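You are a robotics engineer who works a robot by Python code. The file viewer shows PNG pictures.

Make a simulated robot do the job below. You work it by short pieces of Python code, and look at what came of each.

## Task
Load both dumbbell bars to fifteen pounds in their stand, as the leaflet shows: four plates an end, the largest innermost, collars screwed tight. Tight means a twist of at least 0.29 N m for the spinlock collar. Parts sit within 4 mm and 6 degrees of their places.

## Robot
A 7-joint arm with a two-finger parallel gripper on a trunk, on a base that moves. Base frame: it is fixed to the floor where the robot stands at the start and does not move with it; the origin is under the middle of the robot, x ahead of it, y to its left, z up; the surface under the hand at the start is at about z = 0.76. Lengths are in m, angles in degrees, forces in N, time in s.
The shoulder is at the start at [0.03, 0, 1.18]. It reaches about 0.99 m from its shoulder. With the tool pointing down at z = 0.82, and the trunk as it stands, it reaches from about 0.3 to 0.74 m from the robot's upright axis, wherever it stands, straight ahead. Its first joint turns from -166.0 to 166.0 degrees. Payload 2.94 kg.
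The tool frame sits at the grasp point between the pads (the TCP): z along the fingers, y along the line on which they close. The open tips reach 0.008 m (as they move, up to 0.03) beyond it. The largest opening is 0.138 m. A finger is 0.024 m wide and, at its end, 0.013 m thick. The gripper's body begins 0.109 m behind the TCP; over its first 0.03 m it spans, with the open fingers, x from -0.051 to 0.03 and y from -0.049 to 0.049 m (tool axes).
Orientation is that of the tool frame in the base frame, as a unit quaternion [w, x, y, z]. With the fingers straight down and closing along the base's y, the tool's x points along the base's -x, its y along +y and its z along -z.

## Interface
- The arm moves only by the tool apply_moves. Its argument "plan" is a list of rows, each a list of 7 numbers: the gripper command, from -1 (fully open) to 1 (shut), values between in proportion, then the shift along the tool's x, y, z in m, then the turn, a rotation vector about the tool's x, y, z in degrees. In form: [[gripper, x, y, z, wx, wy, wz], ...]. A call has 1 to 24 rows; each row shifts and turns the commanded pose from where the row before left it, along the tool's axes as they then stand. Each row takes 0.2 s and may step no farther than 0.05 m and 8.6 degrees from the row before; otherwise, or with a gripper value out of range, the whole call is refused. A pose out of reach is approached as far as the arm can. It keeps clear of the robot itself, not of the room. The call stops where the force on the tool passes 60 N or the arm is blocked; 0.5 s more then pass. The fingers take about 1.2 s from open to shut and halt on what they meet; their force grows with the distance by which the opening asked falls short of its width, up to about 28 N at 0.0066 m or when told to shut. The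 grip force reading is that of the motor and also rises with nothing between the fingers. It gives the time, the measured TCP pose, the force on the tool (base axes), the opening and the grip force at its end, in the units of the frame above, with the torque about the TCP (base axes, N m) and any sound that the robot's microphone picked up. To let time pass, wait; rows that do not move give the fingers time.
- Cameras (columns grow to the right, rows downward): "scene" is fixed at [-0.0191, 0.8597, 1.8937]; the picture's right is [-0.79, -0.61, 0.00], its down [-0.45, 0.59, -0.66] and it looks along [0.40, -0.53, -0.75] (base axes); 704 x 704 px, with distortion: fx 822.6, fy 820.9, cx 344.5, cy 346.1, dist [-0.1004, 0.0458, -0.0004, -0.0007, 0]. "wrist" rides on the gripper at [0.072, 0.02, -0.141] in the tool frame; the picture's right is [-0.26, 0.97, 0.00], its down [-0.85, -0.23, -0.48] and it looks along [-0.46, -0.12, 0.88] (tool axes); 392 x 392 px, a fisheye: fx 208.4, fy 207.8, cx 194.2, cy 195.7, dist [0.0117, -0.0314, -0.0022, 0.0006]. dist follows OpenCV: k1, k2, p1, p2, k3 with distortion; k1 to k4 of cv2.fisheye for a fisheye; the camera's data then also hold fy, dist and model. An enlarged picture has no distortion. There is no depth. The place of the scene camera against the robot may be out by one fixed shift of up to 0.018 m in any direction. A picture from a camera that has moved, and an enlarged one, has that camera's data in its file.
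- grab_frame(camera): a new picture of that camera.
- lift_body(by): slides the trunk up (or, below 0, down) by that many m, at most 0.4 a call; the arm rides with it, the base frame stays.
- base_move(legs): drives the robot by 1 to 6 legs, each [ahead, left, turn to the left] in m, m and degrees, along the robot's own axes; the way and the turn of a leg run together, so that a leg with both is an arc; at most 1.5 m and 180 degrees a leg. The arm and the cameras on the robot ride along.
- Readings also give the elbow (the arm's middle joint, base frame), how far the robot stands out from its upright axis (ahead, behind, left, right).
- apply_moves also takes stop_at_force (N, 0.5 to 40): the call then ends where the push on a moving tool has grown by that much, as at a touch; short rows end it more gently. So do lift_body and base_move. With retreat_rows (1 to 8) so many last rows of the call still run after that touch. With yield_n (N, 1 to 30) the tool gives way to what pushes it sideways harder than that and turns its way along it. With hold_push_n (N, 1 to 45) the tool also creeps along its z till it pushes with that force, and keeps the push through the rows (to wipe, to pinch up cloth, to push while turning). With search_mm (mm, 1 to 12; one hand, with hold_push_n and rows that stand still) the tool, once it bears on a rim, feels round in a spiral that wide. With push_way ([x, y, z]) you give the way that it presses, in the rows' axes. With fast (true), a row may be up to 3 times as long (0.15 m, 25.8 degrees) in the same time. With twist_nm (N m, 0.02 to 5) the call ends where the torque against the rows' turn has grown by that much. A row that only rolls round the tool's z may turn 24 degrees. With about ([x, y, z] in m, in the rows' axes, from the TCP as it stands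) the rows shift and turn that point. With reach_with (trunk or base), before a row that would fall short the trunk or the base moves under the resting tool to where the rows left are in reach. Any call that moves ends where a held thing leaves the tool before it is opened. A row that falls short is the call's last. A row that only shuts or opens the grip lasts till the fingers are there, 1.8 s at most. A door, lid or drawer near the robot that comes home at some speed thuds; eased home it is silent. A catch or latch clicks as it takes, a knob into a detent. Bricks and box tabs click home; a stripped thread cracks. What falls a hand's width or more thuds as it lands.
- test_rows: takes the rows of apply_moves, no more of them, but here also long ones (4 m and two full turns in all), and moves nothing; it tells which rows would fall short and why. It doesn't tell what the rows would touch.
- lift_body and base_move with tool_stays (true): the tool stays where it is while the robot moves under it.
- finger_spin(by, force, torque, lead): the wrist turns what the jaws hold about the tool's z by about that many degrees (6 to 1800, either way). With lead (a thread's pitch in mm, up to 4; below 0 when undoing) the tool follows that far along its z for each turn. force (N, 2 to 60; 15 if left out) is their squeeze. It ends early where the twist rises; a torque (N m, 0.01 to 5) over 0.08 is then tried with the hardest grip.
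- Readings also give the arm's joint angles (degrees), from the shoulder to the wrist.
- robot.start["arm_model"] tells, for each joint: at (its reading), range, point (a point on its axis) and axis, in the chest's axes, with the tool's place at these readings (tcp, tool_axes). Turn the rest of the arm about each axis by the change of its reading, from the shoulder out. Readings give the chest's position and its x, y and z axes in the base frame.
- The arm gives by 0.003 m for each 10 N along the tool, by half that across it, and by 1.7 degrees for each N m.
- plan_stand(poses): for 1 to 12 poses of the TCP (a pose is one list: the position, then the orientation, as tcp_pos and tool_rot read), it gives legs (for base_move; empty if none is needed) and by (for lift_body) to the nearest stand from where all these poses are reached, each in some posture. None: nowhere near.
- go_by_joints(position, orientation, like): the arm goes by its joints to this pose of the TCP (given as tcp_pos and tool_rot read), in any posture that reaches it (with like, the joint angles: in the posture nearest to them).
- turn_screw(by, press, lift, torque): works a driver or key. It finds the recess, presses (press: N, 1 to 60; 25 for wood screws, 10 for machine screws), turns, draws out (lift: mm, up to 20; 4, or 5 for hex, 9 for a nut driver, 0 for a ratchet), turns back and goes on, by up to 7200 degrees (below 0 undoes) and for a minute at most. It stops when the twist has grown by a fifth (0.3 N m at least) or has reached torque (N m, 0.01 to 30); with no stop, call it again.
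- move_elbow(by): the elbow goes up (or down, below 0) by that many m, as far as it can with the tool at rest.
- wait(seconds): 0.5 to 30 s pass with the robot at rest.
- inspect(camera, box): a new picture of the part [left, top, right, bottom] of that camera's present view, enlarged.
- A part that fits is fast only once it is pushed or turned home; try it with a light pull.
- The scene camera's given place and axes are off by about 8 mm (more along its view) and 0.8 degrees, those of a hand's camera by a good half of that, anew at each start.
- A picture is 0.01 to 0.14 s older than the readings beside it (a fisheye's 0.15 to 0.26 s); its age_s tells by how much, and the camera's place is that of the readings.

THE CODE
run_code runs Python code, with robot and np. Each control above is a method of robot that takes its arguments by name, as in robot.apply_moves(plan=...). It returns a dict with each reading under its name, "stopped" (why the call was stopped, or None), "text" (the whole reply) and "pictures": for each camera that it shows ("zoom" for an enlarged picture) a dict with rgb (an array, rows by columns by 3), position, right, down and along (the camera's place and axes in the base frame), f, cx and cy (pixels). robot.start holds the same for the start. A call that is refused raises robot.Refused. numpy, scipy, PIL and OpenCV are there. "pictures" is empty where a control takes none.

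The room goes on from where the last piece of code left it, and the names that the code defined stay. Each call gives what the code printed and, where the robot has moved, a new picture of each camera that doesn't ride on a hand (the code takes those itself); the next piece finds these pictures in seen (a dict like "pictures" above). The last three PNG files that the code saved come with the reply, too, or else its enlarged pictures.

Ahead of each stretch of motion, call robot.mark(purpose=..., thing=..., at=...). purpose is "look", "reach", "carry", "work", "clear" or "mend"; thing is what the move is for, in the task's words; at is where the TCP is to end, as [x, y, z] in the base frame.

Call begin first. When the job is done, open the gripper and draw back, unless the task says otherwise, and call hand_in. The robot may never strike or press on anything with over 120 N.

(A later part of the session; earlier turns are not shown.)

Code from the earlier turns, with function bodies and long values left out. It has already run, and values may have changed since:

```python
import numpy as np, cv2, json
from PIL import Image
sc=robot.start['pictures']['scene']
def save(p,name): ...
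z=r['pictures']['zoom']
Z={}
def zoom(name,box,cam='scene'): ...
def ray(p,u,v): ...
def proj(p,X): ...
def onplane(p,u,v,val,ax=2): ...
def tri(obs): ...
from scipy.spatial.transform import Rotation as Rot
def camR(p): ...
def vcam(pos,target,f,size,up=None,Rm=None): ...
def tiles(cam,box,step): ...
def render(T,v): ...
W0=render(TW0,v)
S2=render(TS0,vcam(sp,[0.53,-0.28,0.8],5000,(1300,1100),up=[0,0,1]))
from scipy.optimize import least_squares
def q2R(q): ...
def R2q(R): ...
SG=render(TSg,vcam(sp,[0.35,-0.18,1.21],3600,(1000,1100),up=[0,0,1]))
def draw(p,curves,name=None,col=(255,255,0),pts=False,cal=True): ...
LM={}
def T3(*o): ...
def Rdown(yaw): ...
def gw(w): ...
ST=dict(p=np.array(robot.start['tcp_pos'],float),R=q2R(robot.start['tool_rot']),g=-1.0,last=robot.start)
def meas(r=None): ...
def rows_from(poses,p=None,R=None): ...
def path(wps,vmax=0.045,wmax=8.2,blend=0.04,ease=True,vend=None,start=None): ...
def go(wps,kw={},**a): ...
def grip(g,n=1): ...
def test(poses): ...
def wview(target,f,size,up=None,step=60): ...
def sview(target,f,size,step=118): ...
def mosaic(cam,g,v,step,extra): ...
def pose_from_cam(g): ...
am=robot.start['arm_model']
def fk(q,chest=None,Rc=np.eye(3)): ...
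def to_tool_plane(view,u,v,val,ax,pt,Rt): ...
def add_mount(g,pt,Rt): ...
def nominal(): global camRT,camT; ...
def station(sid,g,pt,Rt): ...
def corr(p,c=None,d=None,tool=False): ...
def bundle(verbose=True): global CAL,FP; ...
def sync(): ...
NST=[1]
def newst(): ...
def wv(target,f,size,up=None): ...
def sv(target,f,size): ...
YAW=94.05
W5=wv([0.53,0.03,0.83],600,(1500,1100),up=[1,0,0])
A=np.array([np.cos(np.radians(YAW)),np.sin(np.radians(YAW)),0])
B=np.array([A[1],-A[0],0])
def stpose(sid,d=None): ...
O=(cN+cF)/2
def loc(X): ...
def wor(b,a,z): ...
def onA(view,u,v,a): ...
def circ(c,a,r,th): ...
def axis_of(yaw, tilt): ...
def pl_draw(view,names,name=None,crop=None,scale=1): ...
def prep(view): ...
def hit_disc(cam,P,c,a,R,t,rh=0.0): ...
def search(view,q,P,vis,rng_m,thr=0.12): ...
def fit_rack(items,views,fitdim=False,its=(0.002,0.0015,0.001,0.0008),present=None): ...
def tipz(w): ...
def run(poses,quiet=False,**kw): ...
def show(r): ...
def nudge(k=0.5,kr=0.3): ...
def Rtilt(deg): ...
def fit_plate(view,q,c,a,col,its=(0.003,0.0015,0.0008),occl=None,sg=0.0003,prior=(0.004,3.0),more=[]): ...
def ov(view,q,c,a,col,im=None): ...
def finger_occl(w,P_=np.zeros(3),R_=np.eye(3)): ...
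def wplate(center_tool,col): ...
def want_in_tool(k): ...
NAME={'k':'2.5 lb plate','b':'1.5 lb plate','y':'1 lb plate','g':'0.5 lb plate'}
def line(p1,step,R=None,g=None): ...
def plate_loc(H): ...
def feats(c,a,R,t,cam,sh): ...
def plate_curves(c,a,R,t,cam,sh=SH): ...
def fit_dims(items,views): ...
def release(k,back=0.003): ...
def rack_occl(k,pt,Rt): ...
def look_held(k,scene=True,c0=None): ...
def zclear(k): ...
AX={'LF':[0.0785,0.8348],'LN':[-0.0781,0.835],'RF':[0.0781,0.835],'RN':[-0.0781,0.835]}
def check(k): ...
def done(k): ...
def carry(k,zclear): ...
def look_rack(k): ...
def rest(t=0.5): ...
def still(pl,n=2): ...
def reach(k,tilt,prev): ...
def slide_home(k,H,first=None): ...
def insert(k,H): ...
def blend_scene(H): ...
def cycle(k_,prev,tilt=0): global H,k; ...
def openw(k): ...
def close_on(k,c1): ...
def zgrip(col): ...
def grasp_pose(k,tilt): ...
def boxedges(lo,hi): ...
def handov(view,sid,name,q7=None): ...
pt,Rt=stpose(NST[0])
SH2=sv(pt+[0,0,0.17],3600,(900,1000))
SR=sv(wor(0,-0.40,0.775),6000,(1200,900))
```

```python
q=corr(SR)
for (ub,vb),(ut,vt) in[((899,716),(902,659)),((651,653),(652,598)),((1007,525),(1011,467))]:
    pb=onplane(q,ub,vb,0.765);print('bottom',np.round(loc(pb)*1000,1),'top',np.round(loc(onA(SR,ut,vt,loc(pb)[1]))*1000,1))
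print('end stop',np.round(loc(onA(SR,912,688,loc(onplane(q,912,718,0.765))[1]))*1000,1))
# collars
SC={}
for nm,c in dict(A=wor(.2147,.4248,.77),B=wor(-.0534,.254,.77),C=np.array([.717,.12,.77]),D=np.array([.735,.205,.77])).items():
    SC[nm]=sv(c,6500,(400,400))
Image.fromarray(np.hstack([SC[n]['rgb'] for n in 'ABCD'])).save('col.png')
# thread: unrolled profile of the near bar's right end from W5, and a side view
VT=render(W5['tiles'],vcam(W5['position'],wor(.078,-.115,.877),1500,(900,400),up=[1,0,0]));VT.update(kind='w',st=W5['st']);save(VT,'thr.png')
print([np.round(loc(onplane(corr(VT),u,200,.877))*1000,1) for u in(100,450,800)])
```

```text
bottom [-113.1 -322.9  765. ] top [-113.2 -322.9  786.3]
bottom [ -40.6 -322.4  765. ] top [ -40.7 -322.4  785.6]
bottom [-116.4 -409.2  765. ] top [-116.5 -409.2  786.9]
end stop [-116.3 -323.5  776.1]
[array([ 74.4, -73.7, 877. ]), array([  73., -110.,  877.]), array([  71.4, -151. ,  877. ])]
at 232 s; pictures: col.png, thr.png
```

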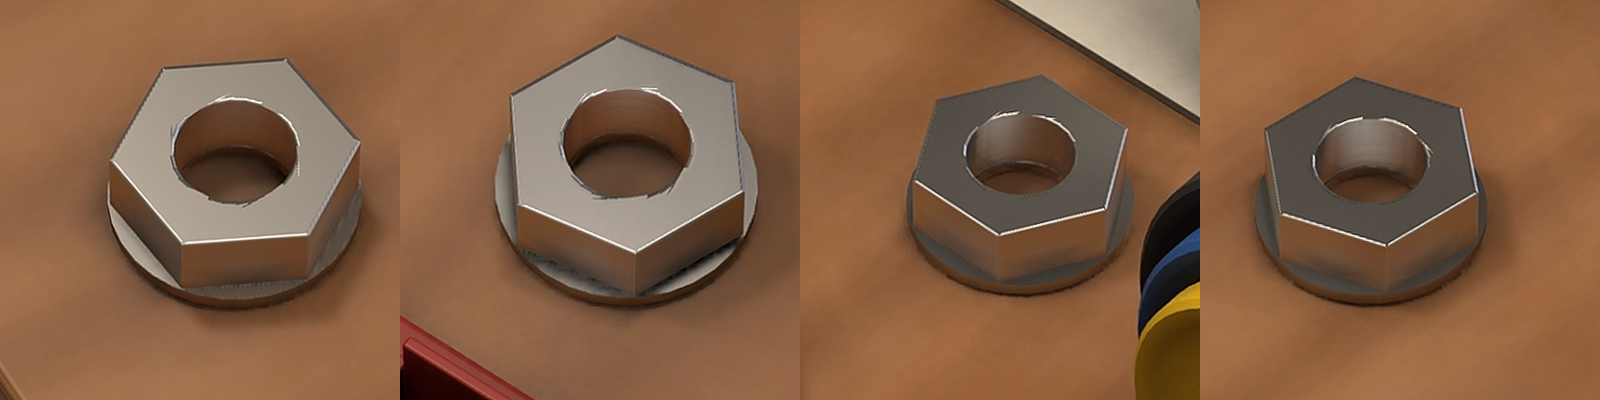

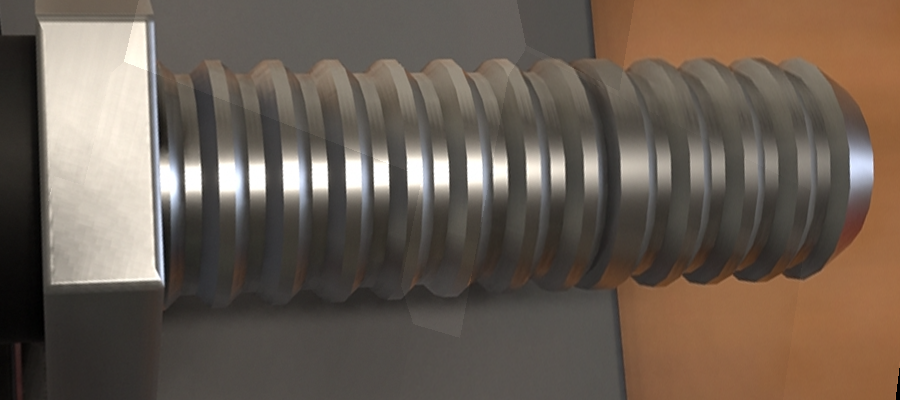

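```python
VX={'A':[(164,69),(287,59),(360,144),(309,236),(183,243),(111,161)],
'B':[(218,36),(333,81),(344,193),(236,253),(118,207),(112,95)],
'C':[(243,75),(327,127),(305,209),(200,233),(116,180),(137,101)],
'D':[(155,77),(261,107),(278,192),(186,245),(80,216),(65,131)]}
COL={}
for n_,vx in VX.items():
    P=np.array([onplane(corr(SC[n_]),u,v,0.7792) for u,v in vx]);c=P.mean(0);d=P-c
    ang=np.angle(np.mean(np.exp(6j*np.arctan2(d[:,1],d[:,0]))))/6
    COL[n_]=dict(c=c,vang=np.degrees(ang));print(n_,c,np.round(loc(c)*1000,1),'vertex r',np.round(np.linalg.norm(d,axis=1)*1000,1),'vertex dir',round(np.degrees(ang),1))
q=corr(SC['B']);pv=onplane(q,236,253,0.7792);o,d=ray(q,236,297);print('hex bottom z',(o+d*((pv-o)[:2]@d[:2])/(d[:2]@d[:2]))[2])
print('leaflet',loc(LM['lfL']),loc(T3((S2,281,352),(W0,1107,101))))
lf=T3((Z['leaf'] if False else dict(z,kind='s'),107,309),(dict(z,kind='s'),107,309)) if False else None
zz=dict(z,kind='s');e=loc(T3((S2,281,352),(W0,1107,101)))-loc(LM['lfL']);e[2]=0;e/=np.linalg.norm(e);ew=e[0]*B+e[1]*A
o,d=ray(corr(zz),107,309);top=o+d*((LM['lfL']-o)@ew)/(d@ew);print('leaflet top left',loc(top))
LIM=np.array(am['range'])
def jac(qd,chest,Rc):
    R=np.eye(3);t=np.zeros(3);ps=[];axs=[]
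    for a,pt_,ax,qi in zip(am['at'],am['point'],am['axis'],qd):
        pt_=np.array(pt_);ax=np.array(ax)/np.linalg.norm(ax)
        ps.append(R@pt_+t);axs.append(R@ax)
        Ri=Rot.from_rotvec(ax*np.radians(qi-a)).as_matrix();t=t+R@(pt_-Ri@pt_);R=R@Ri
    p=R@np.array(am['tcp'])+t;Rt=R@np.array(am['tool_axes']).T
    J=np.array([np.r_[Rc@np.cross(ax,p-x),Rc@ax] for x,ax in zip(ps,axs)]).T
    return chest+Rc@p,Rc@Rt,J,[chest+Rc@x for x in ps]
def ik(p,R,q0,chest,Rc=np.eye(3),its=30,null=0.05):
    q=np.array(q0,float);mid=LIM.mean(1);half=(LIM[:,1]-LIM[:,0])/2
    for i in range(its):
        p1,R1,J,_=jac(q,chest,Rc);U,_,Vt=np.linalg.svd(R1);R1=U@Vt
        e=np.r_[p-p1,0.3*Rot.from_matrix(R@R1.T).as_rotvec()];Jw=J.copy();Jw[3:]*=0.3
        Ji=Jw.T@np.linalg.inv(Jw@Jw.T+1e-4*np.eye(6));u=(q-mid)/half
        dq=Ji@e+(np.eye(7)-Ji@Jw)@(-null*(u+6*u**7))
        q=np.clip(q+np.degrees(dq*min(1,0.3/np.abs(dq).max())),LIM[:,0],LIM[:,1])
        if np.linalg.norm(e)<2e-4 and i>2: break
    return q,np.linalg.norm(e)
TAU=11.
def Rscrew(side,th,tau=None):
    tau=np.radians(TAU if tau is None else tau);n=-side*A;Zu=np.array([0,0,1.])
    zt=n*np.cos(tau)-Zu*np.sin(tau);xt=Zu*np.cos(tau)+n*np.sin(tau)
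    return Rot.from_rotvec(n*np.radians(th)).as_matrix()@np.stack([xt,np.cross(zt,xt),zt],1)
def Rpick(yaw,tau=None): # camera toward -x turned by yaw; wrist leans to the camera's side
    return Rdown(yaw)@Rot.from_euler('y',-(TAU if tau is None else tau),degrees=True).as_matrix()
NT=np.array([np.sin(np.radians(TAU)),0,np.cos(np.radians(TAU))])
print(Rpick(0)@NT,Rscrew(1,30)@NT,Rpick(0)[:,2])
```

```text
A [0.6863 0.5094 0.7792] [214.3 425.7 779.2] vertex r [26.2 26.4 26.2 26.4 25.8 26.3] vertex dir 8.7
B [0.4308 0.3198 0.7792] [-54.  254.5 779.2] vertex r [26.2 26.5 26.4 26.1 26.7 26.2] vertex dir 13.9
C [0.7153 0.1236 0.7792] [215.9  38.8 779.2] vertex r [26.1 26.4 26.2 25.7 26.1 26.2] vertex dir 3.7
D [0.7396 0.2189 0.7792] [246.9 132.1 779.2] vertex r [26.4 26.7 26.3 25.9 26.7 26.1] vertex dir 27.8
hex bottom z 0.7620132907863293
leaflet [ 0.1825 -0.0122  0.76  ] [ 0.1841 -0.4332  0.7604]
leaflet top left [ 0.3329 -0.0116  1.0233]
[-0.  0. -1.] [ 0.0706 -0.9975 -0.    ] [ 0.1908  0.     -0.9816]
at 232 s; pictures: none, as the robot has not moved
```

```python
# collar's flange-face centre in the tool frame: the lower pad corner stays 6.5 mm above that face
CF=np.array([0.0105*np.sin(np.radians(TAU))*0,0,0.0])
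tipc=np.array([0,0,0.0303]);hgt=0.0065+0.012*np.sin(np.radians(TAU))
CF=tipc+NT*hgt-np.array([0.0,0,0]);CF=CF-np.array([1,0,0])*0.0005
print('flange centre in tool',CF)
def screw_pose(e,th,a_face,cf=None,Rc_=None):
    side=1 if e[0]=='L' else -1;R=Rscrew(side,th);cf=CF if cf is None else cf
    return wor(AX[e][0],side*a_face,AX[e][1])-R@cf,R
def pick_pose(n_,yaw):
    R=Rpick(yaw);c=COL[n_]['c'].copy();c[2]=0.7597;return c-R@CF,R
def pick_yaws(n_): # closing axis across flats: tool x along a vertex direction
    return [COL[n_]['vang']+60*i for i in range(-2,3)]
def seg(P0,P1,n=8):
    (p0_,R0_),(p1_,R1_)=P0,P1;w=Rot.from_matrix(R0_.T@R1_).as_rotvec()
    return [(p0_+(p1_-p0_)*s,R0_@Rot.from_rotvec(w*s).as_matrix()) for s in np.linspace(0,1,n+1)[1:]]
def evalstand(bs,as_,zs,n_,yaw,e,head=YAW-90,verbose=False):
    Rc=Rot.from_euler('z',head,degrees=True).as_matrix();chest=wor(bs,as_,zs)
    side=1 if e[0]=='L' else -1
    pp=pick_pose(n_,yaw);q,er=ik(*pp,[0,60,15,70,-20,45,0],chest,Rc,its=60);out=[q];ers=[er]
    up=(pp[0]+[0,0,0.1],pp[1]);s0=screw_pose(e,-60,0.17);hi=(s0[0]+[0,0,0.06]+side*A*0.03,s0[1])
    P=seg(pp,up,2)+seg(up,hi,10)+seg(hi,s0,2)+[screw_pose(e,t,0.15) for t in range(-60,61,20)]+[screw_pose(e,t,0.122) for t in range(60,-61,-20)]
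    for p,R in P:
        q,er=ik(p,R,q,chest,Rc,its=8);out.append(q);ers.append(er)
    out=np.array(out);m=np.minimum(out-LIM[:,0],LIM[:,1]-out)
    if verbose: print(np.round(out[[0,2,7,12,14,15,18,21,22,25,28]]))
    return np.round(max(ers),4),np.round(m[:3].min(0)),np.round(m[3:].min(0))
print({n_:np.round(pick_yaws(n_)) for n_ in COL})
for zs in(1.18,1.08):
  for as_ in(0.25,0.33,0.40):
    print('z',zs,'a',as_)
    for n_,yaw,e in(('A',8.7,'LF'),('D',-32.2,'LN'),('C',3.7,'LF')):
        print('   ',n_,e,*evalstand(-0.49,as_,zs,n_,yaw,e))
```

```text
flange centre in tool [0.0012 0.     0.0389]
{'A': array([-111.,  -51.,    9.,   69.,  129.]), 'B': array([-106.,  -46.,   14.,   74.,  134.]), 'C': array([-116.,  -56.,    4.,   64.,  124.]), 'D': array([-92., -32.,  28.,  88., 148.])}
z 1.18 a 0.25
    A LF 0.0813 [153.  47. 138.  58. 148.  69. 152.] [115.  14. 107.  22. 119.   4.  64.]
    D LN 0.9662 [157.  42. 146.  47. 157.  63. 138.] [ 0.  0. 56. 21. 90. 25.  0.]
    C LF 0.0416 [139.  44. 133.  52. 150.  66. 158.] [115.  14. 106.   9. 119.   0.  63.]
z 1.18 a 0.33
    A LF 0.0533 [161.  50. 137.  64. 148.  72. 159.] [120.  14. 105.   1. 113.   0.  68.]
    D LN 0.1852 [150.  38. 146.  39. 157.  60. 146.] [91. 11. 98. 28.  0. 31.  0.]
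    C LF 0.0395 [134.  37. 132.  37. 151.  59. 150.] [120.  20. 105.  25. 113.   9.  67.]
z 1.18 a 0.4
    A LF 1.7855 [160.  50. 136.  66. 148.  73. 165.] [ 0.  0. 26.  0. 30.  0.  0.]
    D LN 0.1906 [145.  30. 144.  22. 163.  54. 154.] [96.  6. 96. 28.  0. 30.  0.]
    C LF 0.0573 [132.  28. 138.  13. 161.  43. 141.] [126.  22. 103.  17. 109.  11.  69.]
z 1.08 a 0.25
    A LF 0.1208 [153.  58. 137.  60. 149.  59. 153.] [109.  30.  99.  15. 118.   0.  61.]
    D LN 0.923 [157.  53. 146.  49. 157.  53. 139.] [ 0.  0. 48. 14. 94. 25.  0.]
    C LF 1.7324 [138.  55. 133.  54. 152.  56. 158.] [ 0.  0. 25.  0. 34.  0.  0.]
z 1.08 a 0.33
    A LF 0.0688 [161.  60. 136.  65. 149.  62. 160.] [114.  25.  98.   0. 114.   0.  64.]
    D LN 0.9108 [150.  49. 146.  41. 157.  50. 147.] [ 0.  0. 53. 10. 89. 37.  0.]
    C LF 0.0399 [133.  48. 132.  40. 153.  49. 150.] [115.  32.  98.  17. 114.   4.  64.]
z 1.08 a 0.4
    A LF 0.0367 [159.  61. 135.  67. 150.  63. 166.] [120.  28.  95.   7. 110.   0.  65.]
    D LN 0.1373 [144.  43. 144.  27. 158.  43. 153.] [94. 15. 88. 21.  0. 38.  0.]
    C LF 0.0464 [133.  34. 141.  10. 163.  34. 142.] [120.  32.  95.  25. 110.  10.  65.]
at 232 s; pictures: none, as the robot has not moved
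```

```python
print(evalstand(-0.49,0.33,1.18,'A',8.7,'LF',verbose=True))
print(evalstand(-0.49,0.33,1.18,'D',-32.2,'LN',verbose=True))
Rc=Rot.from_euler('z',YAW-90,degrees=True).as_matrix()
for zs in(1.18,1.05):
  for as_ in(0.25,0.35,0.45):
    for e in('LF','LN'):
        o=[]
        for q0 in([0,60,0,70,-90,80,0],[0,60,0,70,90,80,0]):
            q,er=ik(*screw_pose(e,0,0.15),q0,wor(-0.49,as_,zs),Rc,its=150);o.append((np.round(q),round(er,4)))
        print(zs,as_,e,*[x for x in o if x[1]<0.002])
```

```text
[[  -3.   68.   10.   66.  -16.   36.   13.]
 [  -3.   58.    9.   69.  -12.   43.   11.]
 [ -10.   94.    1.    3.  -23.  115.  -54.]
 [ -29.   89.  -26.   53.  -42.   92. -104.]
 [ -24.   98.  -26.   44.  -42.   91. -104.]
 [ -23.   97.  -26.   46.  -43.   89. -103.]
 [ -33.   89.  -33.   69.  -40.   68.  -39.]
 [ -44.   95.  -42.   78.  -37.   58.   26.]
 [ -41.   95.  -42.   80.  -41.   56.   28.]
 [ -27.   87.  -27.   71.  -49.   69.  -34.]
 [ -19.   96.  -20.   49.  -51.   89. -100.]]
(np.float64(0.0533), array([161.,  50., 137.,  64., 148.,  72., 159.]), array([120.,  14., 105.,   1., 113.,   0.,  68.]))
[[ 14.  80.   1.  41.  -7.  50.  26.]
 [ 14.  69.  -0.  46.  -5.  55.  25.]
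 [-35.  61. -32. 119.  60. -37.  73.]
 [-31.  73. -11.  95. 130. -84. 103.]
 [-25.  81.  -8.  89. 126. -84. 107.]
 [-23.  81.  -8.  90. 123. -83. 108.]
 [-43.  80. -26. 103. 133. -58. 164.]
 [-73. 105. -48. 105. 164. -43. 172.]
 [-71. 107. -49. 107. 164. -39. 172.]
 [-48.  85. -35. 105. 142. -49. 158.]
 [-24.  82. -13.  92. 124. -78. 107.]]
(np.float64(0.1852), array([150.,  38., 146.,  39., 157.,  60., 146.]), array([91., 11., 98., 28.,  0., 31.,  0.]))
1.18 0.25 LF (array([-23.,  86.,  -3.,  62., -64.,  90., -30.]), np.float64(0.0002))
1.18 0.25 LN (array([-26.,  76.,   2.,  97., -62.,  84.,  -5.]), np.float64(0.0002)) (array([-62.,  88., -39.,  97., -17.,  59., -36.]), np.float64(0.0001))
1.18 0.35 LF (array([-12.,  83.,  -2.,  71., -73.,  84., -27.]), np.float64(0.0002)) (array([-41.,  97., -51.,  71., -17.,  60., -51.]), np.float64(0.0002))
1.18 0.35 LN (array([-15.,  75.,   0., 104., -75.,  79.,  -1.]), np.float64(0.0002)) (array([-57.,  92., -43., 104., -20.,  45., -36.]), np.float64(0.0001))
1.18 0.45 LF (array([ -3.,  82.,  -4.,  73., -81.,  77., -25.]), np.float64(0.0002)) (array([-33.,  99., -54.,  73., -20.,  50., -50.]), np.float64(0.0002))
1.18 0.45 LN (array([ -5.,  75.,  -5., 107., -86.,  74.,   1.]), np.float64(0.0002)) (array([-49.,  98., -49., 107., -22.,  31., -36.]), np.float64(0.0001))
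1.05 0.25 LF (array([-23.,  67.,  -4.,  77., -64.,  91., -34.]), np.float64(0.0002)) (array([-53.,  84., -56.,  77., -15.,  69., -60.]), np.float64(0.0001))
1.05 0.25 LN (array([-24.,  56.,   5., 110., -63.,  89., -11.]), np.float64(0.0002)) (array([-65.,  69., -43., 110., -28.,  61., -39.]), np.float64(0.0))
1.05 0.35 LF (array([-12.,  64.,  -1.,  85., -74.,  86., -31.]), np.float64(0.0002))
1.05 0.35 LN (array([-14.,  54.,   2., 118., -74.,  83.,  -8.]), np.float64(0.0001)) (array([-59.,  72., -49., 118., -33.,  46., -37.]), np.float64(0.0))
1.05 0.45 LF (array([ -4.,  63.,  -4.,  87., -81.,  78., -30.]), np.float64(0.0001)) (array([-38.,  85., -60.,  87., -22.,  45., -59.]), np.float64(0.0001))
1.05 0.45 LN (array([ -5.,  53.,  -4., 120., -86.,  76.,  -7.]), np.float64(0.0001)) (array([-51.,  80., -56., 120., -36.,  30., -37.]), np.float64(0.0))
at 232 s; pictures: none, as the robot has not moved
```

```python
scs=dict(sc,kind='s')
print('fan',onplane(corr(scs),585,135,0),'cord',onplane(corr(scs),470,98,0),'legs',onplane(corr(scs),497,462,0),onplane(corr(scs),155,640,0))
print('table edge',[np.round(loc(onplane(corr(scs),u,v,0.76)),3) for u,v in[(302,631),(575,253)]])
g=robot.grab_frame(camera='wrist')['pictures']['wrist']
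Image.fromarray(g['rgb']).resize((900,900),Image.LANCZOS).save('w.png')
print(ST['last']['text'])
print(wor(-0.485,0.33,0),wor(-0.485,-0.33,0))
```

```text
fan [ 0.9183 -1.958   0.    ] cord [ 1.4292 -1.9     0.    ] legs [ 0.4054 -0.3777  0.    ] [0.7856 0.5497 0.    ]
table edge [array([-0.16 ,  0.481,  0.76 ]), array([-0.168, -0.481,  0.76 ])]
clock: 232.0
tcp_pos: [0.4152, 0.1883, 0.853]
tool_rot: [0.001, 0.732, -0.682, 0.001]
contact_force: [0.1, 4.9, -3.6]
ft_torque: [0.04, -0.01, -0.04]
grip_width: 0.0691
finger_force: 27.6
joint angles: [-11.6, 41.6, 17.2, 116.4, -27.1, 25.9, -44.7]
elbow: [0.2851, 0.0628, 1.4242]
joints allow a turn about the tool's z of: [300.0, -160.0]
trunk travel left (down, up): [-0.4, 0.054]
robot x, y, heading: [0.0005, -0.0011, 0.1]
stands out: [0.472, 0.283, 0.283, 0.283]
chest position: [0.0007, -0.0005, 1.18]
chest axes: [[1.0, 0.0002, -0.0001], [-0.0002, 1.0, -0.0005], [0.0001, 0.0005, 1.0]]
[-0.0045  0.3646  0.    ] [ 0.0422 -0.2938  0.    ]
at 232 s; pictures: w.png
```

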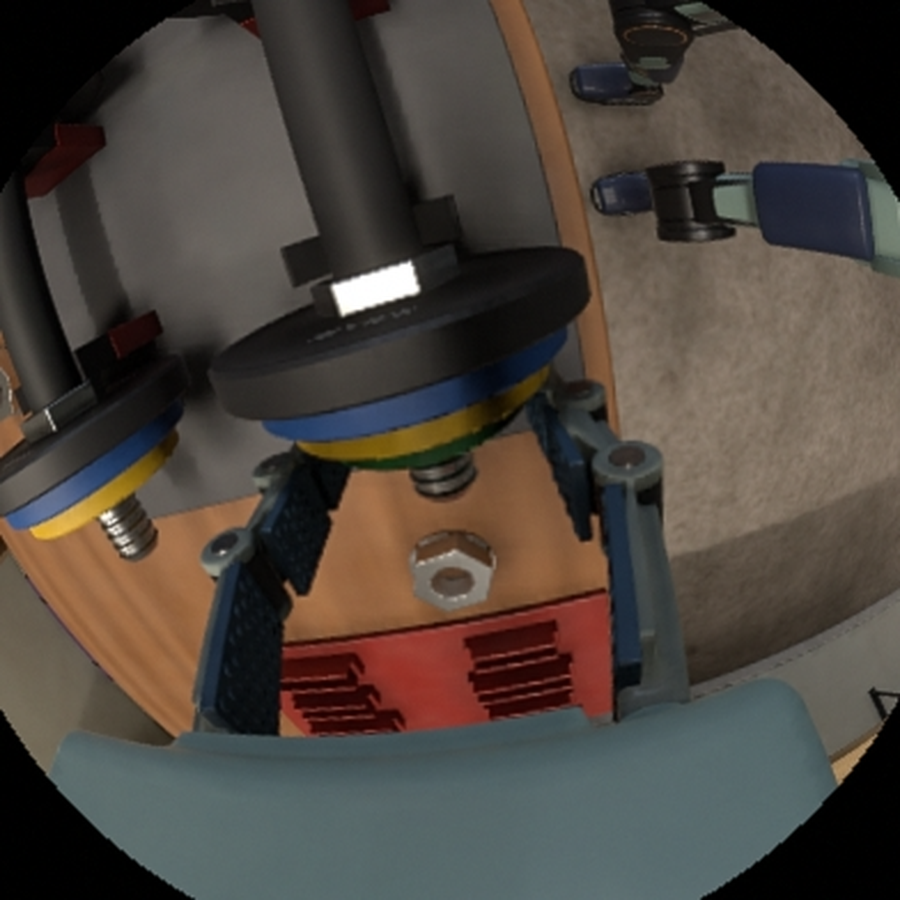

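```python
done('gLN')
l=loc(ST['p'])
go([(wor(l[0],l[1]+0.025,l[2]+0.025),ST['R'],ST['g']),(wor(-0.06,0.16,0.90),ST['R'],ST['g'])],blend=0.015)
k='gLF';pg,Rg=grasp_pose(k,0)
robot.mark(purpose='reach',thing=NAME['g'],at=pg.tolist())
def base(legs,**kw):
    r0=ST['last'];x0,y0,h0=r0['robot x, y, heading']
    r=robot.base_move(legs=legs,**kw);ST['last']=r
    x1,y1,h1=r['robot x, y, heading'];Rz=Rot.from_euler('z',h1-h0,degrees=True).as_matrix()
    ST['p']=Rz@(ST['p']-[x0,y0,0])+[x1,y1,0];ST['R']=Rz@ST['R']
    show(r);print(r['robot x, y, heading'],r['chest position'],r['stands out']);return r
r=base([[-0.005,0.366,0]])
```

```text
t 233.4  loc [-78.8 124.5 853. ] err [-0.3 -0.  -0.3] [-0.26  0.11  0.02] F [-0.2  0.6  0. ] T [0.   0.   0.01] w 0.0916 ff 0.1 q [-11.7, 41.7, 17.2, 116.3, -27.1, 26.0, -44.6]
t 234.6  loc [-61.4 159.7 902.1] err [-1.4 -0.3  2.1] [-0.26  0.11  0.1 ] F [-0.4  0.  -0.9] T [-0.04  0.03  0.  ] w 0.0916 ff 0.0 q [-12.2, 38.4, 21.4, 110.5, -23.3, 35.5, -45.4]
t 238.4  loc [-36.6 529.6 901.3] err [ 2.  -0.   1.3] [-0.18  0.02  0.18] F [-0.1 -0.1 -0.3] T [0.   0.02 0.01] w 0.0916 ff 0.0 q [-12.3, 38.5, 21.3, 110.5, -23.3, 35.4, -45.4]
[-0.0058, 0.372, -0.3] [-0.0035, 0.3715, 1.1804] [0.501, 0.283, 0.283, 0.283]
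at 238 s; pictures: scene
```

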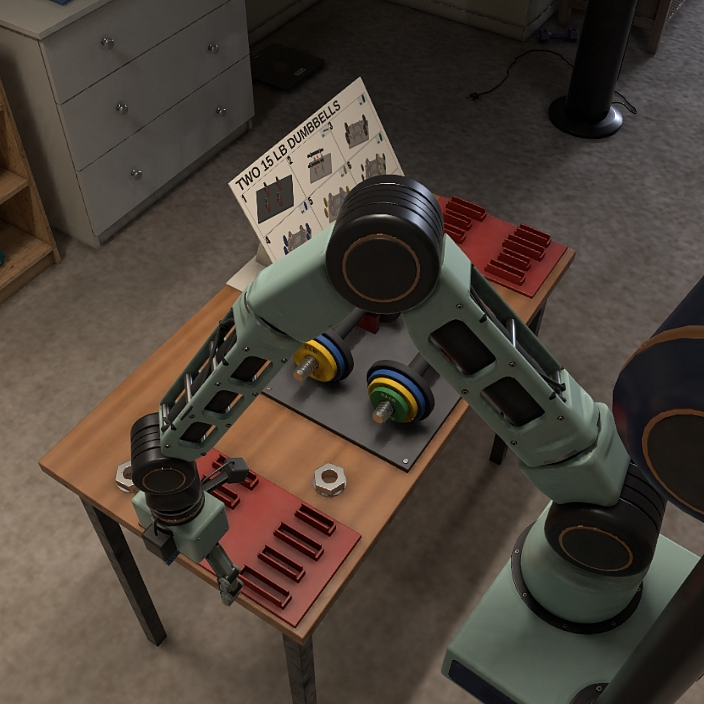

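```python
nudge(0.6,0.5);g=gw(openw(k))
r=run(still(path([(pg+[0,0,0.07],Rg,g),(pg+[0,0,0.03],Rg,g)],blend=0.02)))
ct,c1,fr=look_rack(k)
```

```text
t 240.4  loc [ 77.4 469.8 852.3] err [-0.8  0.4  3.3] [-0.24  0.09  0.25] F [ 0.1 -0.2 -0.4] T [-0.04  0.02  0.  ] w 0.0916 ff 0.1 q [-4.7, 53.6, 20.0, 89.7, -25.0, 41.3, -58.4]
   > mean force: [0.11, -0.22, -0.18]
pre [ 7.8 -0.9 51. ] -> [ 8.2  0.3 50.8] axis [ 0.4 -0.1] 0.92 170 age 0.203
at 240 s; pictures: scene, pre.png
```

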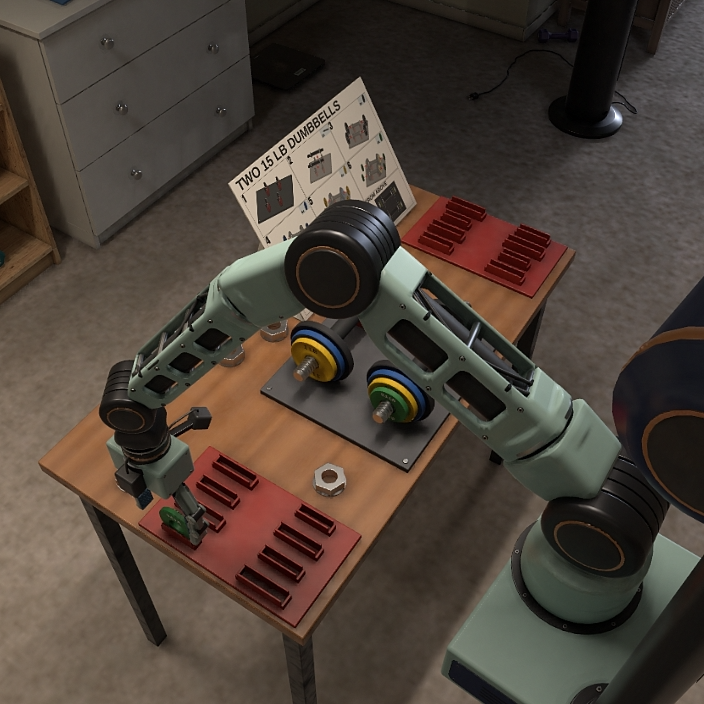

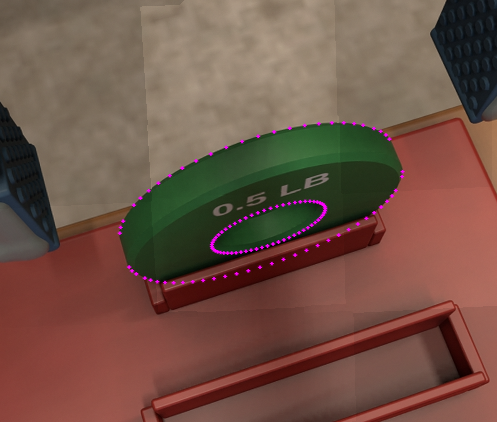

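```python
close_on(k,0.6*c1+0.4*ct)
r=carry(k,zclear(k));assert not r['stopped']
H=look_held(k,scene=False)
l=loc(H['cw']);e=k[1:]
assert H['fr']>0.6 and abs(l[0]-AX[e][0])<0.005 and abs(l[2]-AX[e][1])<0.005 and np.abs(np.degrees(H['a'][1:])).max()<2.5,'look at the hold'
gp=insert(k,H);newst();_=check(k)
```

```text
t 241.4  loc [ 80.4 469.8 818. ] err [2.2 0.7 1.1] [-0.23  0.25  0.25] F [-0.3 -0.8  0.6] T [ 0.    0.   -0.01] w 0.0916 ff 0.1 q [-5.6, 57.7, 18.7, 88.0, -25.9, 38.8, -57.9]
t 242.6  loc [ 80.7 470.1 818. ] err [2.5 1.  1.1] [-0.23  0.25  0.25] F [ 0.2 -0.1  0. ] T [ 0.04 -0.05 -0.02] w 0.0692 ff 27.8 q [-5.6, 57.7, 18.7, 87.9, -25.9, 38.9, -57.8]
   > mean force: [-0.26, -0.06, 0.26]
t 245.2  loc [ 78.6 175.4 857.8] err [0.  0.  3.6] [-0.19  0.2   0.2 ] F [-0.5 -0.8 -2.8] T [0.02 0.01 0.  ] w 0.0692 ff 27.5 q [26.5, 54.3, 21.0, 87.5, -25.6, 43.1, -89.1]
   > mean force: [-0.02, -0.26, -2.17]
in hand [ 8.3 -0.1 17. ] [ 0.2 -0. ] inl 0.94 225 | loc [ 78.9 167.  840.8] axis dev [ 0.1 -0.2]
Traceback (most recent call last):
  File "code67", line 6, in <module>
    assert H['fr']>0.6 and abs(l[0]-AX[e][0])<0.005 and abs(l[2]-AX[e][1])<0.005 and np.abs(np.degrees(H['a'][1:])).max()<2.5,'look at the hold'
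           ^^^^^^^^^^^^^^^^^^^^^^^^^^^^^^^^^^^^^^^^^^^^^^^^^^^^^^^^^^^^^^^^^^^^^^^^^^^^^^^^^^^^^^^^^^^^^^^^^^^^^^^^^^^^^^^^^^
AssertionError: look at the hold
at 245 s; pictures: scene, held.png
```

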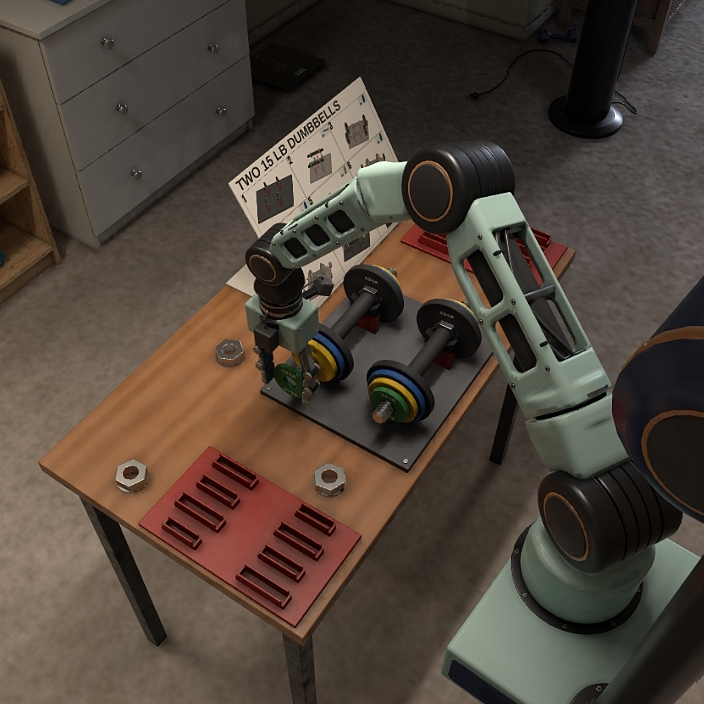

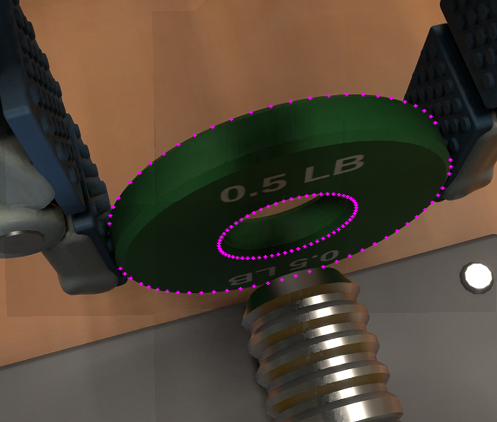

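```python
ST['p']=ST['p']+[0,0,0.002]
H=look_held(k);blend_scene(H)
gp=insert(k,H);newst();_=check(k)
```

```text
in hand [ 8.3 -0.1 17. ] [ 0.2 -0. ] inl 0.94 223 | loc [ 78.9 166.9 840.8] axis dev [ 0.1 -0.2]
scene loc [ 80.2 166.9 838.7] 0.96 169
gap 10.1 corr [-0.9 -4.6]
t 246.8  loc [ 76.6 147.8 851.4] err [-1.  -0.6 -0.3] [-0.1   0.28  0.03] F [ 0.3 -0.8 -2.4] T [ 0.01  0.01 -0.03] w 0.0692 ff 27.4 q [29.1, 55.7, 21.0, 85.7, -25.8, 43.6, -92.0]
  plate [ 76.6 139.4 834.4]
t 248.8  loc [ 77.  124.2 850.9] err [-1.7  4.1 -1. ] [0.22 0.27 0.03] F [-1.1  6.  -2.6] T [ 0.05  0.05 -0.07] w 0.0692 ff 27.9 q [31.4, 56.9, 21.4, 83.1, -25.5, 45.1, -95.1]
  plate [ 77.1 115.9 833.9] gap to the stack 0.1
at 249 s; pictures: scene, held.png, chk.png
```

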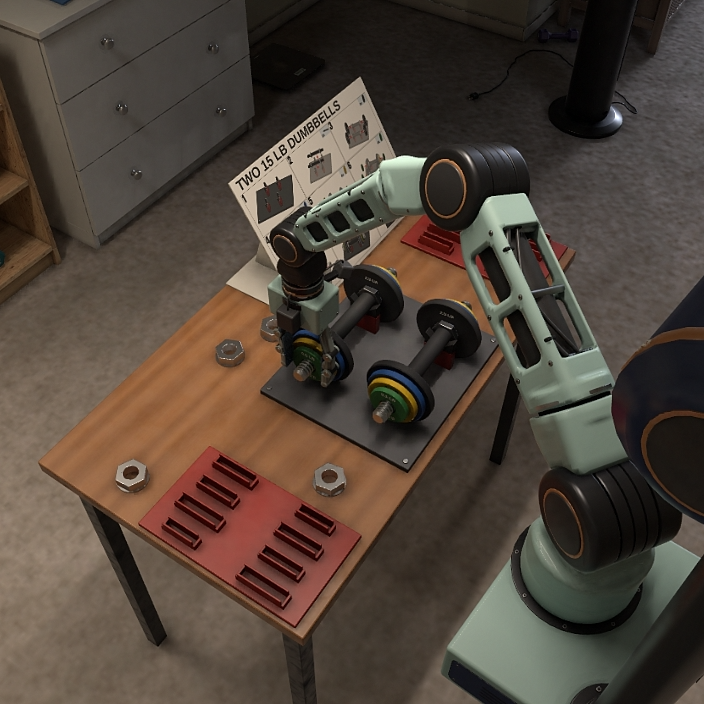

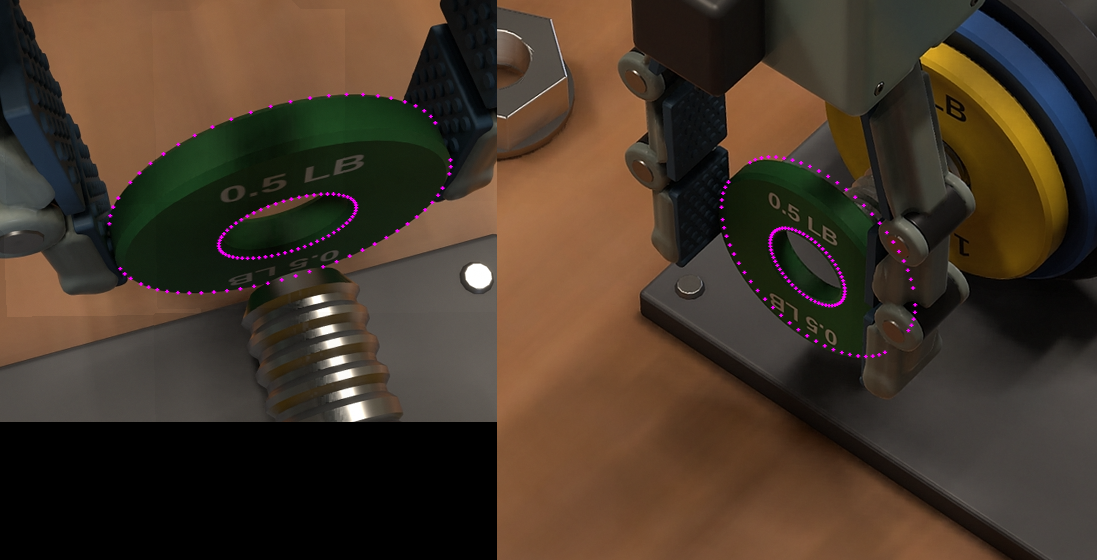

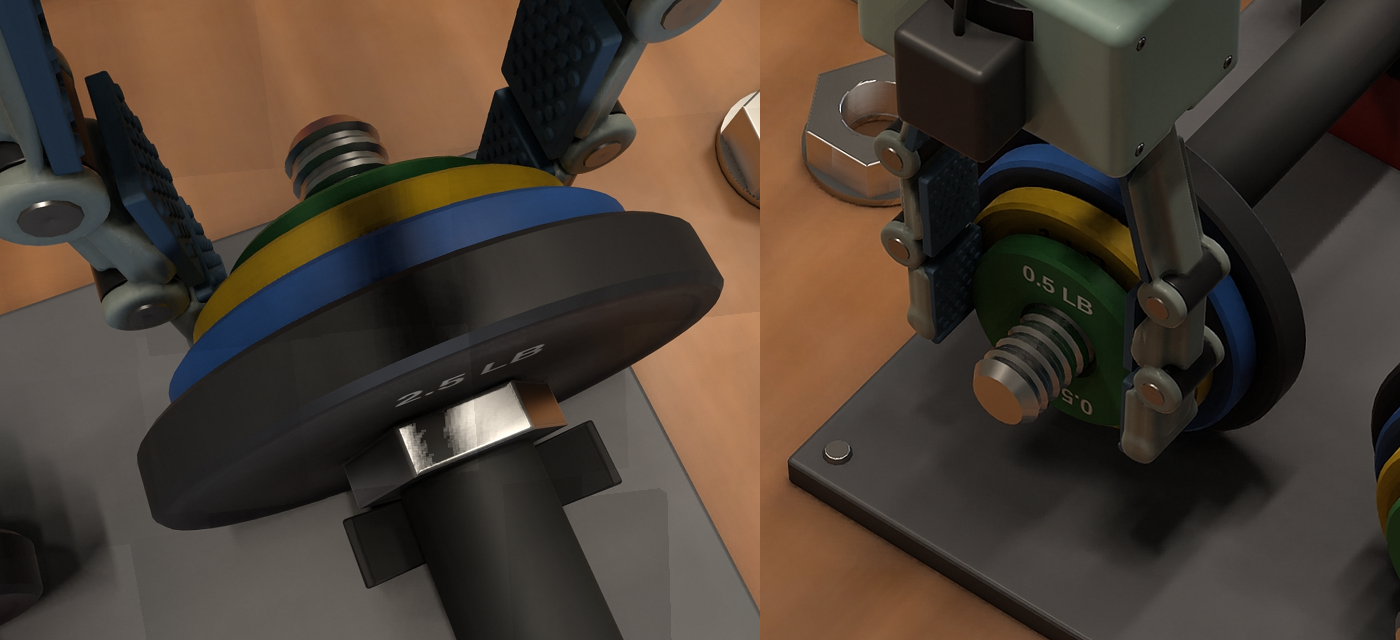

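```python
def chest_now():
    r=ST['last'];return np.array(r['chest position']),np.array(r['chest axes']).T
def orth(R):
    U,_,Vt=np.linalg.svd(R);return U@Vt
def hand_pts(w):
    P=[[x,y,z] for x in(-.029,0,.029) for y in(-.049,0,.049) for z in(-.115,-.135,-.155,-.176)]
    P+=[[-.051,y,z] for y in(-.017,.017) for z in(-.12,-.14,-.16)]
    P+=[[x,y,z] for x,z in((.097,-.168),(.074,-.141),(.085,-.186),(.06,-.159)) for y in(.005,.036)]
    tz=tipz(w)
    P+=[[x,s*(w/2+o),z] for x in(-.013,.013) for s in(1,-1) for o,z in((0,tz),(.013,tz),(.024,tz-.035),(.024,tz-.078),(0,tz-.035),(0,tz-.078))]
    return np.array(P)
def clear_pts(Pw,skip=()):
    L=np.array([(Pw-O)@B,(Pw-O)@A,Pw[:,2]]).T;out={}
    def box(lo,hi):
        d=np.maximum(np.array(lo)-L,L-np.array(hi));return np.where((d<0).all(1),d.max(1),np.linalg.norm(np.maximum(d,0),axis=1))
    out['table']=box([-.165,-.49,.7],[.36,.49,.76]);out['stand']=box([-.15,-.17,.7],[.15,.17,.7705])
    out['rack']=np.min([box([b-.044,min(s*.3225,s*.473),.7],[b+.044,max(s*.3225,s*.473),.7865]) for b in(-.078,.078) for s in(1,-1)]+[box([-.15,min(s*.308,s*.484),.7],[.15,max(s*.308,s*.484),.7655]) for s in(1,-1)],0)
    ds=[]
    for b in(-.078,.078):
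        rr=np.hypot(L[:,0]-b,L[:,2]-.835);aa=np.abs(L[:,1])
        for a0,a1,R in((0,.076,.027),(.076,.09,.062),(.09,.1015,.053),(.1015,.112,.045),(.112,.122,.035),(.122,.152,.0127)):
            d=np.stack([rr-R,np.maximum(a0-aa,aa-a1)],1);ds.append(np.where((d<0).all(1),d.max(1),np.linalg.norm(np.maximum(d,0),axis=1)))
    out['bells']=np.min(ds,0)
    u=np.array([.496,0,.868]);nn=np.array([.868,0,-.496]);X=L-[.183,0,.76]
    d=np.stack([np.maximum(-X@u,X@u-.304),np.maximum(-.434-L[:,1],L[:,1]+.011),np.maximum(-X@nn,X@nn-.1)],1)
    out['leaf']=np.where((d<0).all(1),d.max(1),np.linalg.norm(np.maximum(d,0),axis=1))
    for n_ in ONTABLE:
        if n_ in skip: continue
        c=loc(COL[n_]['c']);d=np.stack([np.hypot(L[:,0]-c[0],L[:,1]-c[1])-.028,L[:,2]-.7795],1)
        out['col'+n_]=np.where((d<0).all(1),d.max(1),np.linalg.norm(np.maximum(d,0),axis=1))
    return out
ONTABLE=set('ABCD')
def clearance(poses,w,skip=(),held=False):
    HP=hand_pts(w);best={}
    for i,(p,R,*_) in enumerate(poses):
        Pw=HP@R.T+p;o=clear_pts(Pw,skip)
        o2=clear_pts(np.array([p+R@[0,0,z] for z in(-.272,-.24,-.21)]),skip)
        o3=clear_pts(np.array([p+R@(CF-NT*0.01)]),skip) if held else None
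        for k_ in o:
            v=min(o[k_].min(),(o2[k_]-[.046,.04,.035]).min(),o3[k_].min()-.028 if held else 9)
            if v<best.get(k_,(9,))[0]: best[k_]=(round(float(v),3),i)
    return {k_:v for k_,v in best.items() if v[0]<0.06}
def joint_path(q0,q1,P0,P1,n=12):
    ch,Rc=chest_now();out=[]
    pa,Ra,_,_=jac(q0,ch,Rc);pb,Rb,_,_=jac(q1,ch,Rc)
    for s in np.linspace(0,1,n+1)[1:]:
        p,R,_,_=jac(np.array(q0)*(1-s)+np.array(q1)*s,ch,Rc);out.append((p+(P0[0]-pa)*(1-s)+(P1[0]-pb)*s,orth(R)))
    out[-1]=P1;return out
ch,Rc=chest_now();qn=ST['last']['joint angles']
pp=pick_pose('D',27.8);up=(pp[0]+[0,0,0.09],pp[1])
qa,er=ik(*up,qn,ch,Rc,its=20,null=0.0);print(np.round(qa),er)
s0=screw_pose('LF',-65,0.165);hi=(s0[0]+[0,0,0.03]+A*0.035,s0[1])
for q0 in([-10,85,-10,55,-65,90,-90],):
    qb,er=ik(*hi,q0,ch,Rc,its=30,null=0.0);print(np.round(qb),er)
jp=joint_path(qa,qb,up,hi)
for p,R in jp: print(np.round(loc(p),3),np.round([R[:,2]@B,R[:,2]@A,R[2,2]],2),np.round([R[:,0]@B,R[:,0]@A,R[2,0]],2))
print(clearance(jp,0.046,skip='D',held=True))
print('strokes',clearance([screw_pose('LF',t,a) for a in(.152,.14,.1216) for t in range(-70,71,10)],0.062,skip='D'))
print('pick',clearance([pp],0.068,skip='D'))
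```

```text
[ 20.  72.  13.  42.  -5.  59. -42.] 1.0381417896230444e-05
[ -22.   91.   -4.   49.  -63.  101. -102.] 4.111377021693532e-05
[0.216 0.15  0.86 ] [ 0.05  0.02 -1.  ] [-0.83 -0.56 -0.05]
[0.191 0.166 0.836] [-0.07 -0.05 -1.  ] [-0.71 -0.7   0.08]
[0.166 0.177 0.819] [-0.17 -0.14 -0.97] [-0.56 -0.8   0.22]
[0.143 0.185 0.807] [-0.26 -0.25 -0.93] [-0.38 -0.86  0.33]
[0.123 0.19  0.8  ] [-0.33 -0.36 -0.87] [-0.18 -0.88  0.43]
[0.106 0.193 0.798] [-0.37 -0.48 -0.8 ] [ 0.02 -0.86  0.51]
[0.093 0.195 0.802] [-0.39 -0.59 -0.7 ] [ 0.21 -0.8   0.56]
[0.084 0.198 0.809] [-0.39 -0.7  -0.6 ] [ 0.4  -0.71  0.58]
[0.08  0.203 0.82 ] [-0.36 -0.8  -0.48] [ 0.56 -0.6   0.57]
[0.078 0.211 0.834] [-0.32 -0.88 -0.35] [ 0.7  -0.47  0.54]
[0.08  0.222 0.85 ] [-0.25 -0.94 -0.22] [ 0.81 -0.33  0.49]
[0.084 0.238 0.867] [-0.17 -0.98 -0.08] [ 0.89 -0.19  0.41]
{'table': (-0.014, 4), 'stand': (-0.018, 4), 'rack': (0.033, 10), 'bells': (0.005, 9)}
strokes {'table': (0.021, 0), 'stand': (0.011, 44), 'rack': (0.003, 0), 'bells': (0.007, 44), 'colB': (0.046, 44), 'colA': (0.046, 30)}
pick {'table': (0.007, 0), 'bells': (0.05, 0), 'colC': (0.03, 0)}
at 249 s; pictures: none, as the robot has not moved
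```

```python
print('strokes',clearance([screw_pose('LF',t,a) for a in(.152,.14,.1216) for t in range(-60,61,10)],0.062,skip='D'))
RV=0.0262;HC=0.0195
def collar_curves():
    # collar frame: origin at the flange face, z toward the flange (as the tool points), x through a vertex
    vs=np.array([[RV*np.cos(a),RV*np.sin(a),-HC] for a in np.radians(np.arange(0,361,60))])
    hexa=np.concatenate([vs[i]+(vs[i+1]-vs[i])*np.linspace(0,1,16,endpoint=False)[:,None] for i in range(6)])
    hv=np.tile((np.arange(16)>=2)&(np.arange(16)<=14),6)
    t=np.linspace(0,2*np.pi,60,endpoint=False)
    hole=np.stack([.0136*np.cos(t),.0136*np.sin(t),-HC+0*t],1)
    fl=np.stack([.0276*np.cos(t),.0276*np.sin(t),-.0002+0*t],1)
    return [(hexa,hv),(hole,np.ones(60,bool))],fl
CC,FLC=collar_curves()
def fit_collar(view,q,c,Rm,occl=None,its=(0.003,0.0015,0.0007),pri=(0.004,2.0,6.0)):
    x=np.zeros(6)
    un=lambda x:(c+x[:3],Rm@Rot.from_rotvec(x[3:]*10).as_matrix())
    for rng in its:
        cc,RR_=un(x);M=[]
        for P,v in CC:
            Pw=cc+P@RR_.T;v=v.copy()
            if occl is not None: v&=~occl(q['position'],Pw)
            idx,uv,n,ppm=search(view,q,Pw,v,rng,thr=0.3)
            if len(idx): M.append((P[idx],uv,n,ppm))
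        def res(x):
            c1,R1=un(x)
            return np.concatenate([((proj(q,c1+P@R1.T)-uv)*n).sum(1)/ppm/0.00025 for P,uv,n,ppm in M]+[x[:3]/pri[0],x[3:5]*10/np.radians(pri[1]),x[5:]*10/np.radians(pri[2])])
        s=least_squares(res,x,loss='cauchy',x_scale=0.001);x=s.x
    cc,RR_=un(x);return cc,RR_,float(np.mean(np.abs(s.fun)<1)),len(s.fun)
def ov_collar(view,q,c,Rm):
    im=np.ascontiguousarray(view['rgb']).copy()
    for P in [CC[0][0][::2],CC[1][0][::2],FLC[::2]]:
        for p_ in proj(q,c+P@Rm.T): cv2.circle(im,(int(round(p_[0]*16)),int(round(p_[1]*16))),20,(255,0,255),-1,cv2.LINE_AA,4)
    return im
RCT=Rot.from_euler('y',TAU,degrees=True).as_matrix()  # collar frame in the tool frame, as wanted
def tip_occl(w):
    tz=tipz(w)
    boxes=[(np.array([-.012,w/2 if s>0 else -w/2-.024,tz-.092]),np.array([.012,w/2+.024 if s>0 else -w/2,tz])) for s in(1,-1)]
    def oc(cam,P):
        D=P-cam;out=np.zeros(len(P),bool)
        for lo,hi in boxes:
            with np.errstate(divide='ignore',invalid='ignore'):
                t1=(lo-.001-cam)/D;t2=(hi+.001-cam)/D
            tn=np.minimum(t1,t2).max(1);tf=np.maximum(t1,t2).min(1);out|=(tn<tf)&(tn<1.0)&(tf>0)
        return out
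    return oc
def look_collar(ct,Rct,w,name='pre.png',pri=(0.004,2.0,6.0),size=(620,560)):
    newst();pt,Rt=stpose(NST[0])
    V=wv(pt+Rt@(ct-Rct[:,2]*0.012),1300,size,up=Rt@np.array([1.,0,0]));q=corr(V,tool=True)
    best=None
    for d in([0,0,0],[.002,0,0],[-.002,0,0]):
        f=fit_collar(V,q,ct+d,Rct,occl=tip_occl(w),pri=pri)
        if best is None or f[2]*f[3]>best[2]*best[3]: best=f
    c1,R1,fr,n_=best
    print('collar in tool',np.round(ct*1000,1),'->',np.round(c1*1000,1),'rot',np.round(np.degrees(Rot.from_matrix(RCT.T@R1).as_rotvec()),1),round(fr,2),n_,'loc',np.round(loc(pt+Rt@c1)*1000,1))
    Image.fromarray(ov_collar(V,q,c1,R1)).save(name);return c1,R1,fr,V
def collar_world(n_,yaw):
    c=COL[n_]['c'].copy();c[2]=0.7597;return c,Rdown(yaw)
done('gLF')
n_='D';yawD=27.8;pp=pick_pose(n_,yawD)
robot.mark(purpose='reach',thing='spinlock collar',at=pp[0].tolist())
l=loc(ST['p']);g=gw(0.072)
pl=path([(wor(l[0]+0.005,l[1]+0.03,l[2]+0.03),ST['R'],ST['g']),(wor(0.14,0.175,0.90),Rpick(70,4),g),(pp[0]+[0,0,0.07],pp[1],g),(pp[0]+[0,0,0.028],pp[1],g)],blend=0.02)
print(len(pl),clearance(pl[2:],0.09,skip='D'));print(robot.test_rows(plan=rows_from(pl))['text'])
```

```text
strokes {'table': (0.024, 0), 'stand': (0.014, 38), 'rack': (0.008, 12), 'bells': (0.007, 38), 'colB': (0.052, 38), 'colA': (0.056, 26)}
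t 250.4  loc [ 77.2 124.8 850.6] err [-1.6  0.6 -1.3] [-0.2  -0.12  0.11] F [-0.3  0.3  0.2] T [ 0.04  0.01 -0.02] w 0.0926 ff 0.1 q [31.1, 56.6, 21.1, 83.8, -25.8, 44.4, -94.5]
12 {'table': (0.039, 9), 'bells': (0.022, 0), 'colC': (0.032, 9)}
every row is in reach
at 250 s; pictures: scene
```

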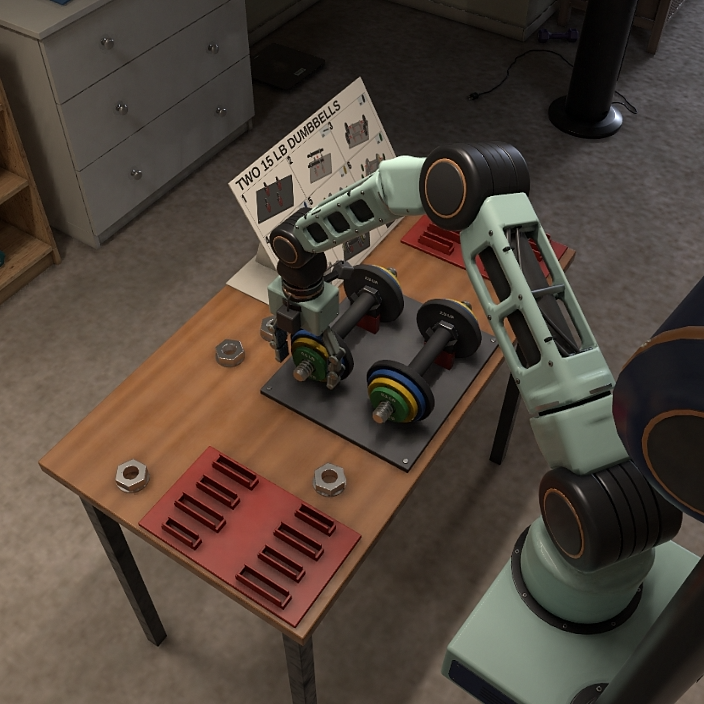

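```python
r=run(still(pl))
pt,Rt=meas();cw,Rw=collar_world(n_,yawD)
c1,R1,fr,V=look_collar(Rt.T@(cw-pt),Rt.T@Rw,0.072,pri=(0.004,0.5,4))
```

```text
t 253.3  loc [240.4 130.4 823.1] err [-0.8  0.8 -3. ] [-0.26  0.2  -0.16] F [ 0.5 -0.5  0.1] T [-0.01  0.    0.01] w 0.0716 ff 0.1 q [18.9, 78.6, 12.6, 39.1, -6.0, 54.9, -42.0]
   > mean force: [0.18, -0.07, -0.28]
collar in tool [ 5.2 -0.8 63.5] -> [ 5.8 -2.2 66. ] rot [ 0.2 -0.   0.7] 0.89 143 loc [247.3 131.  757.1]
at 253 s; pictures: scene, pre.png
```

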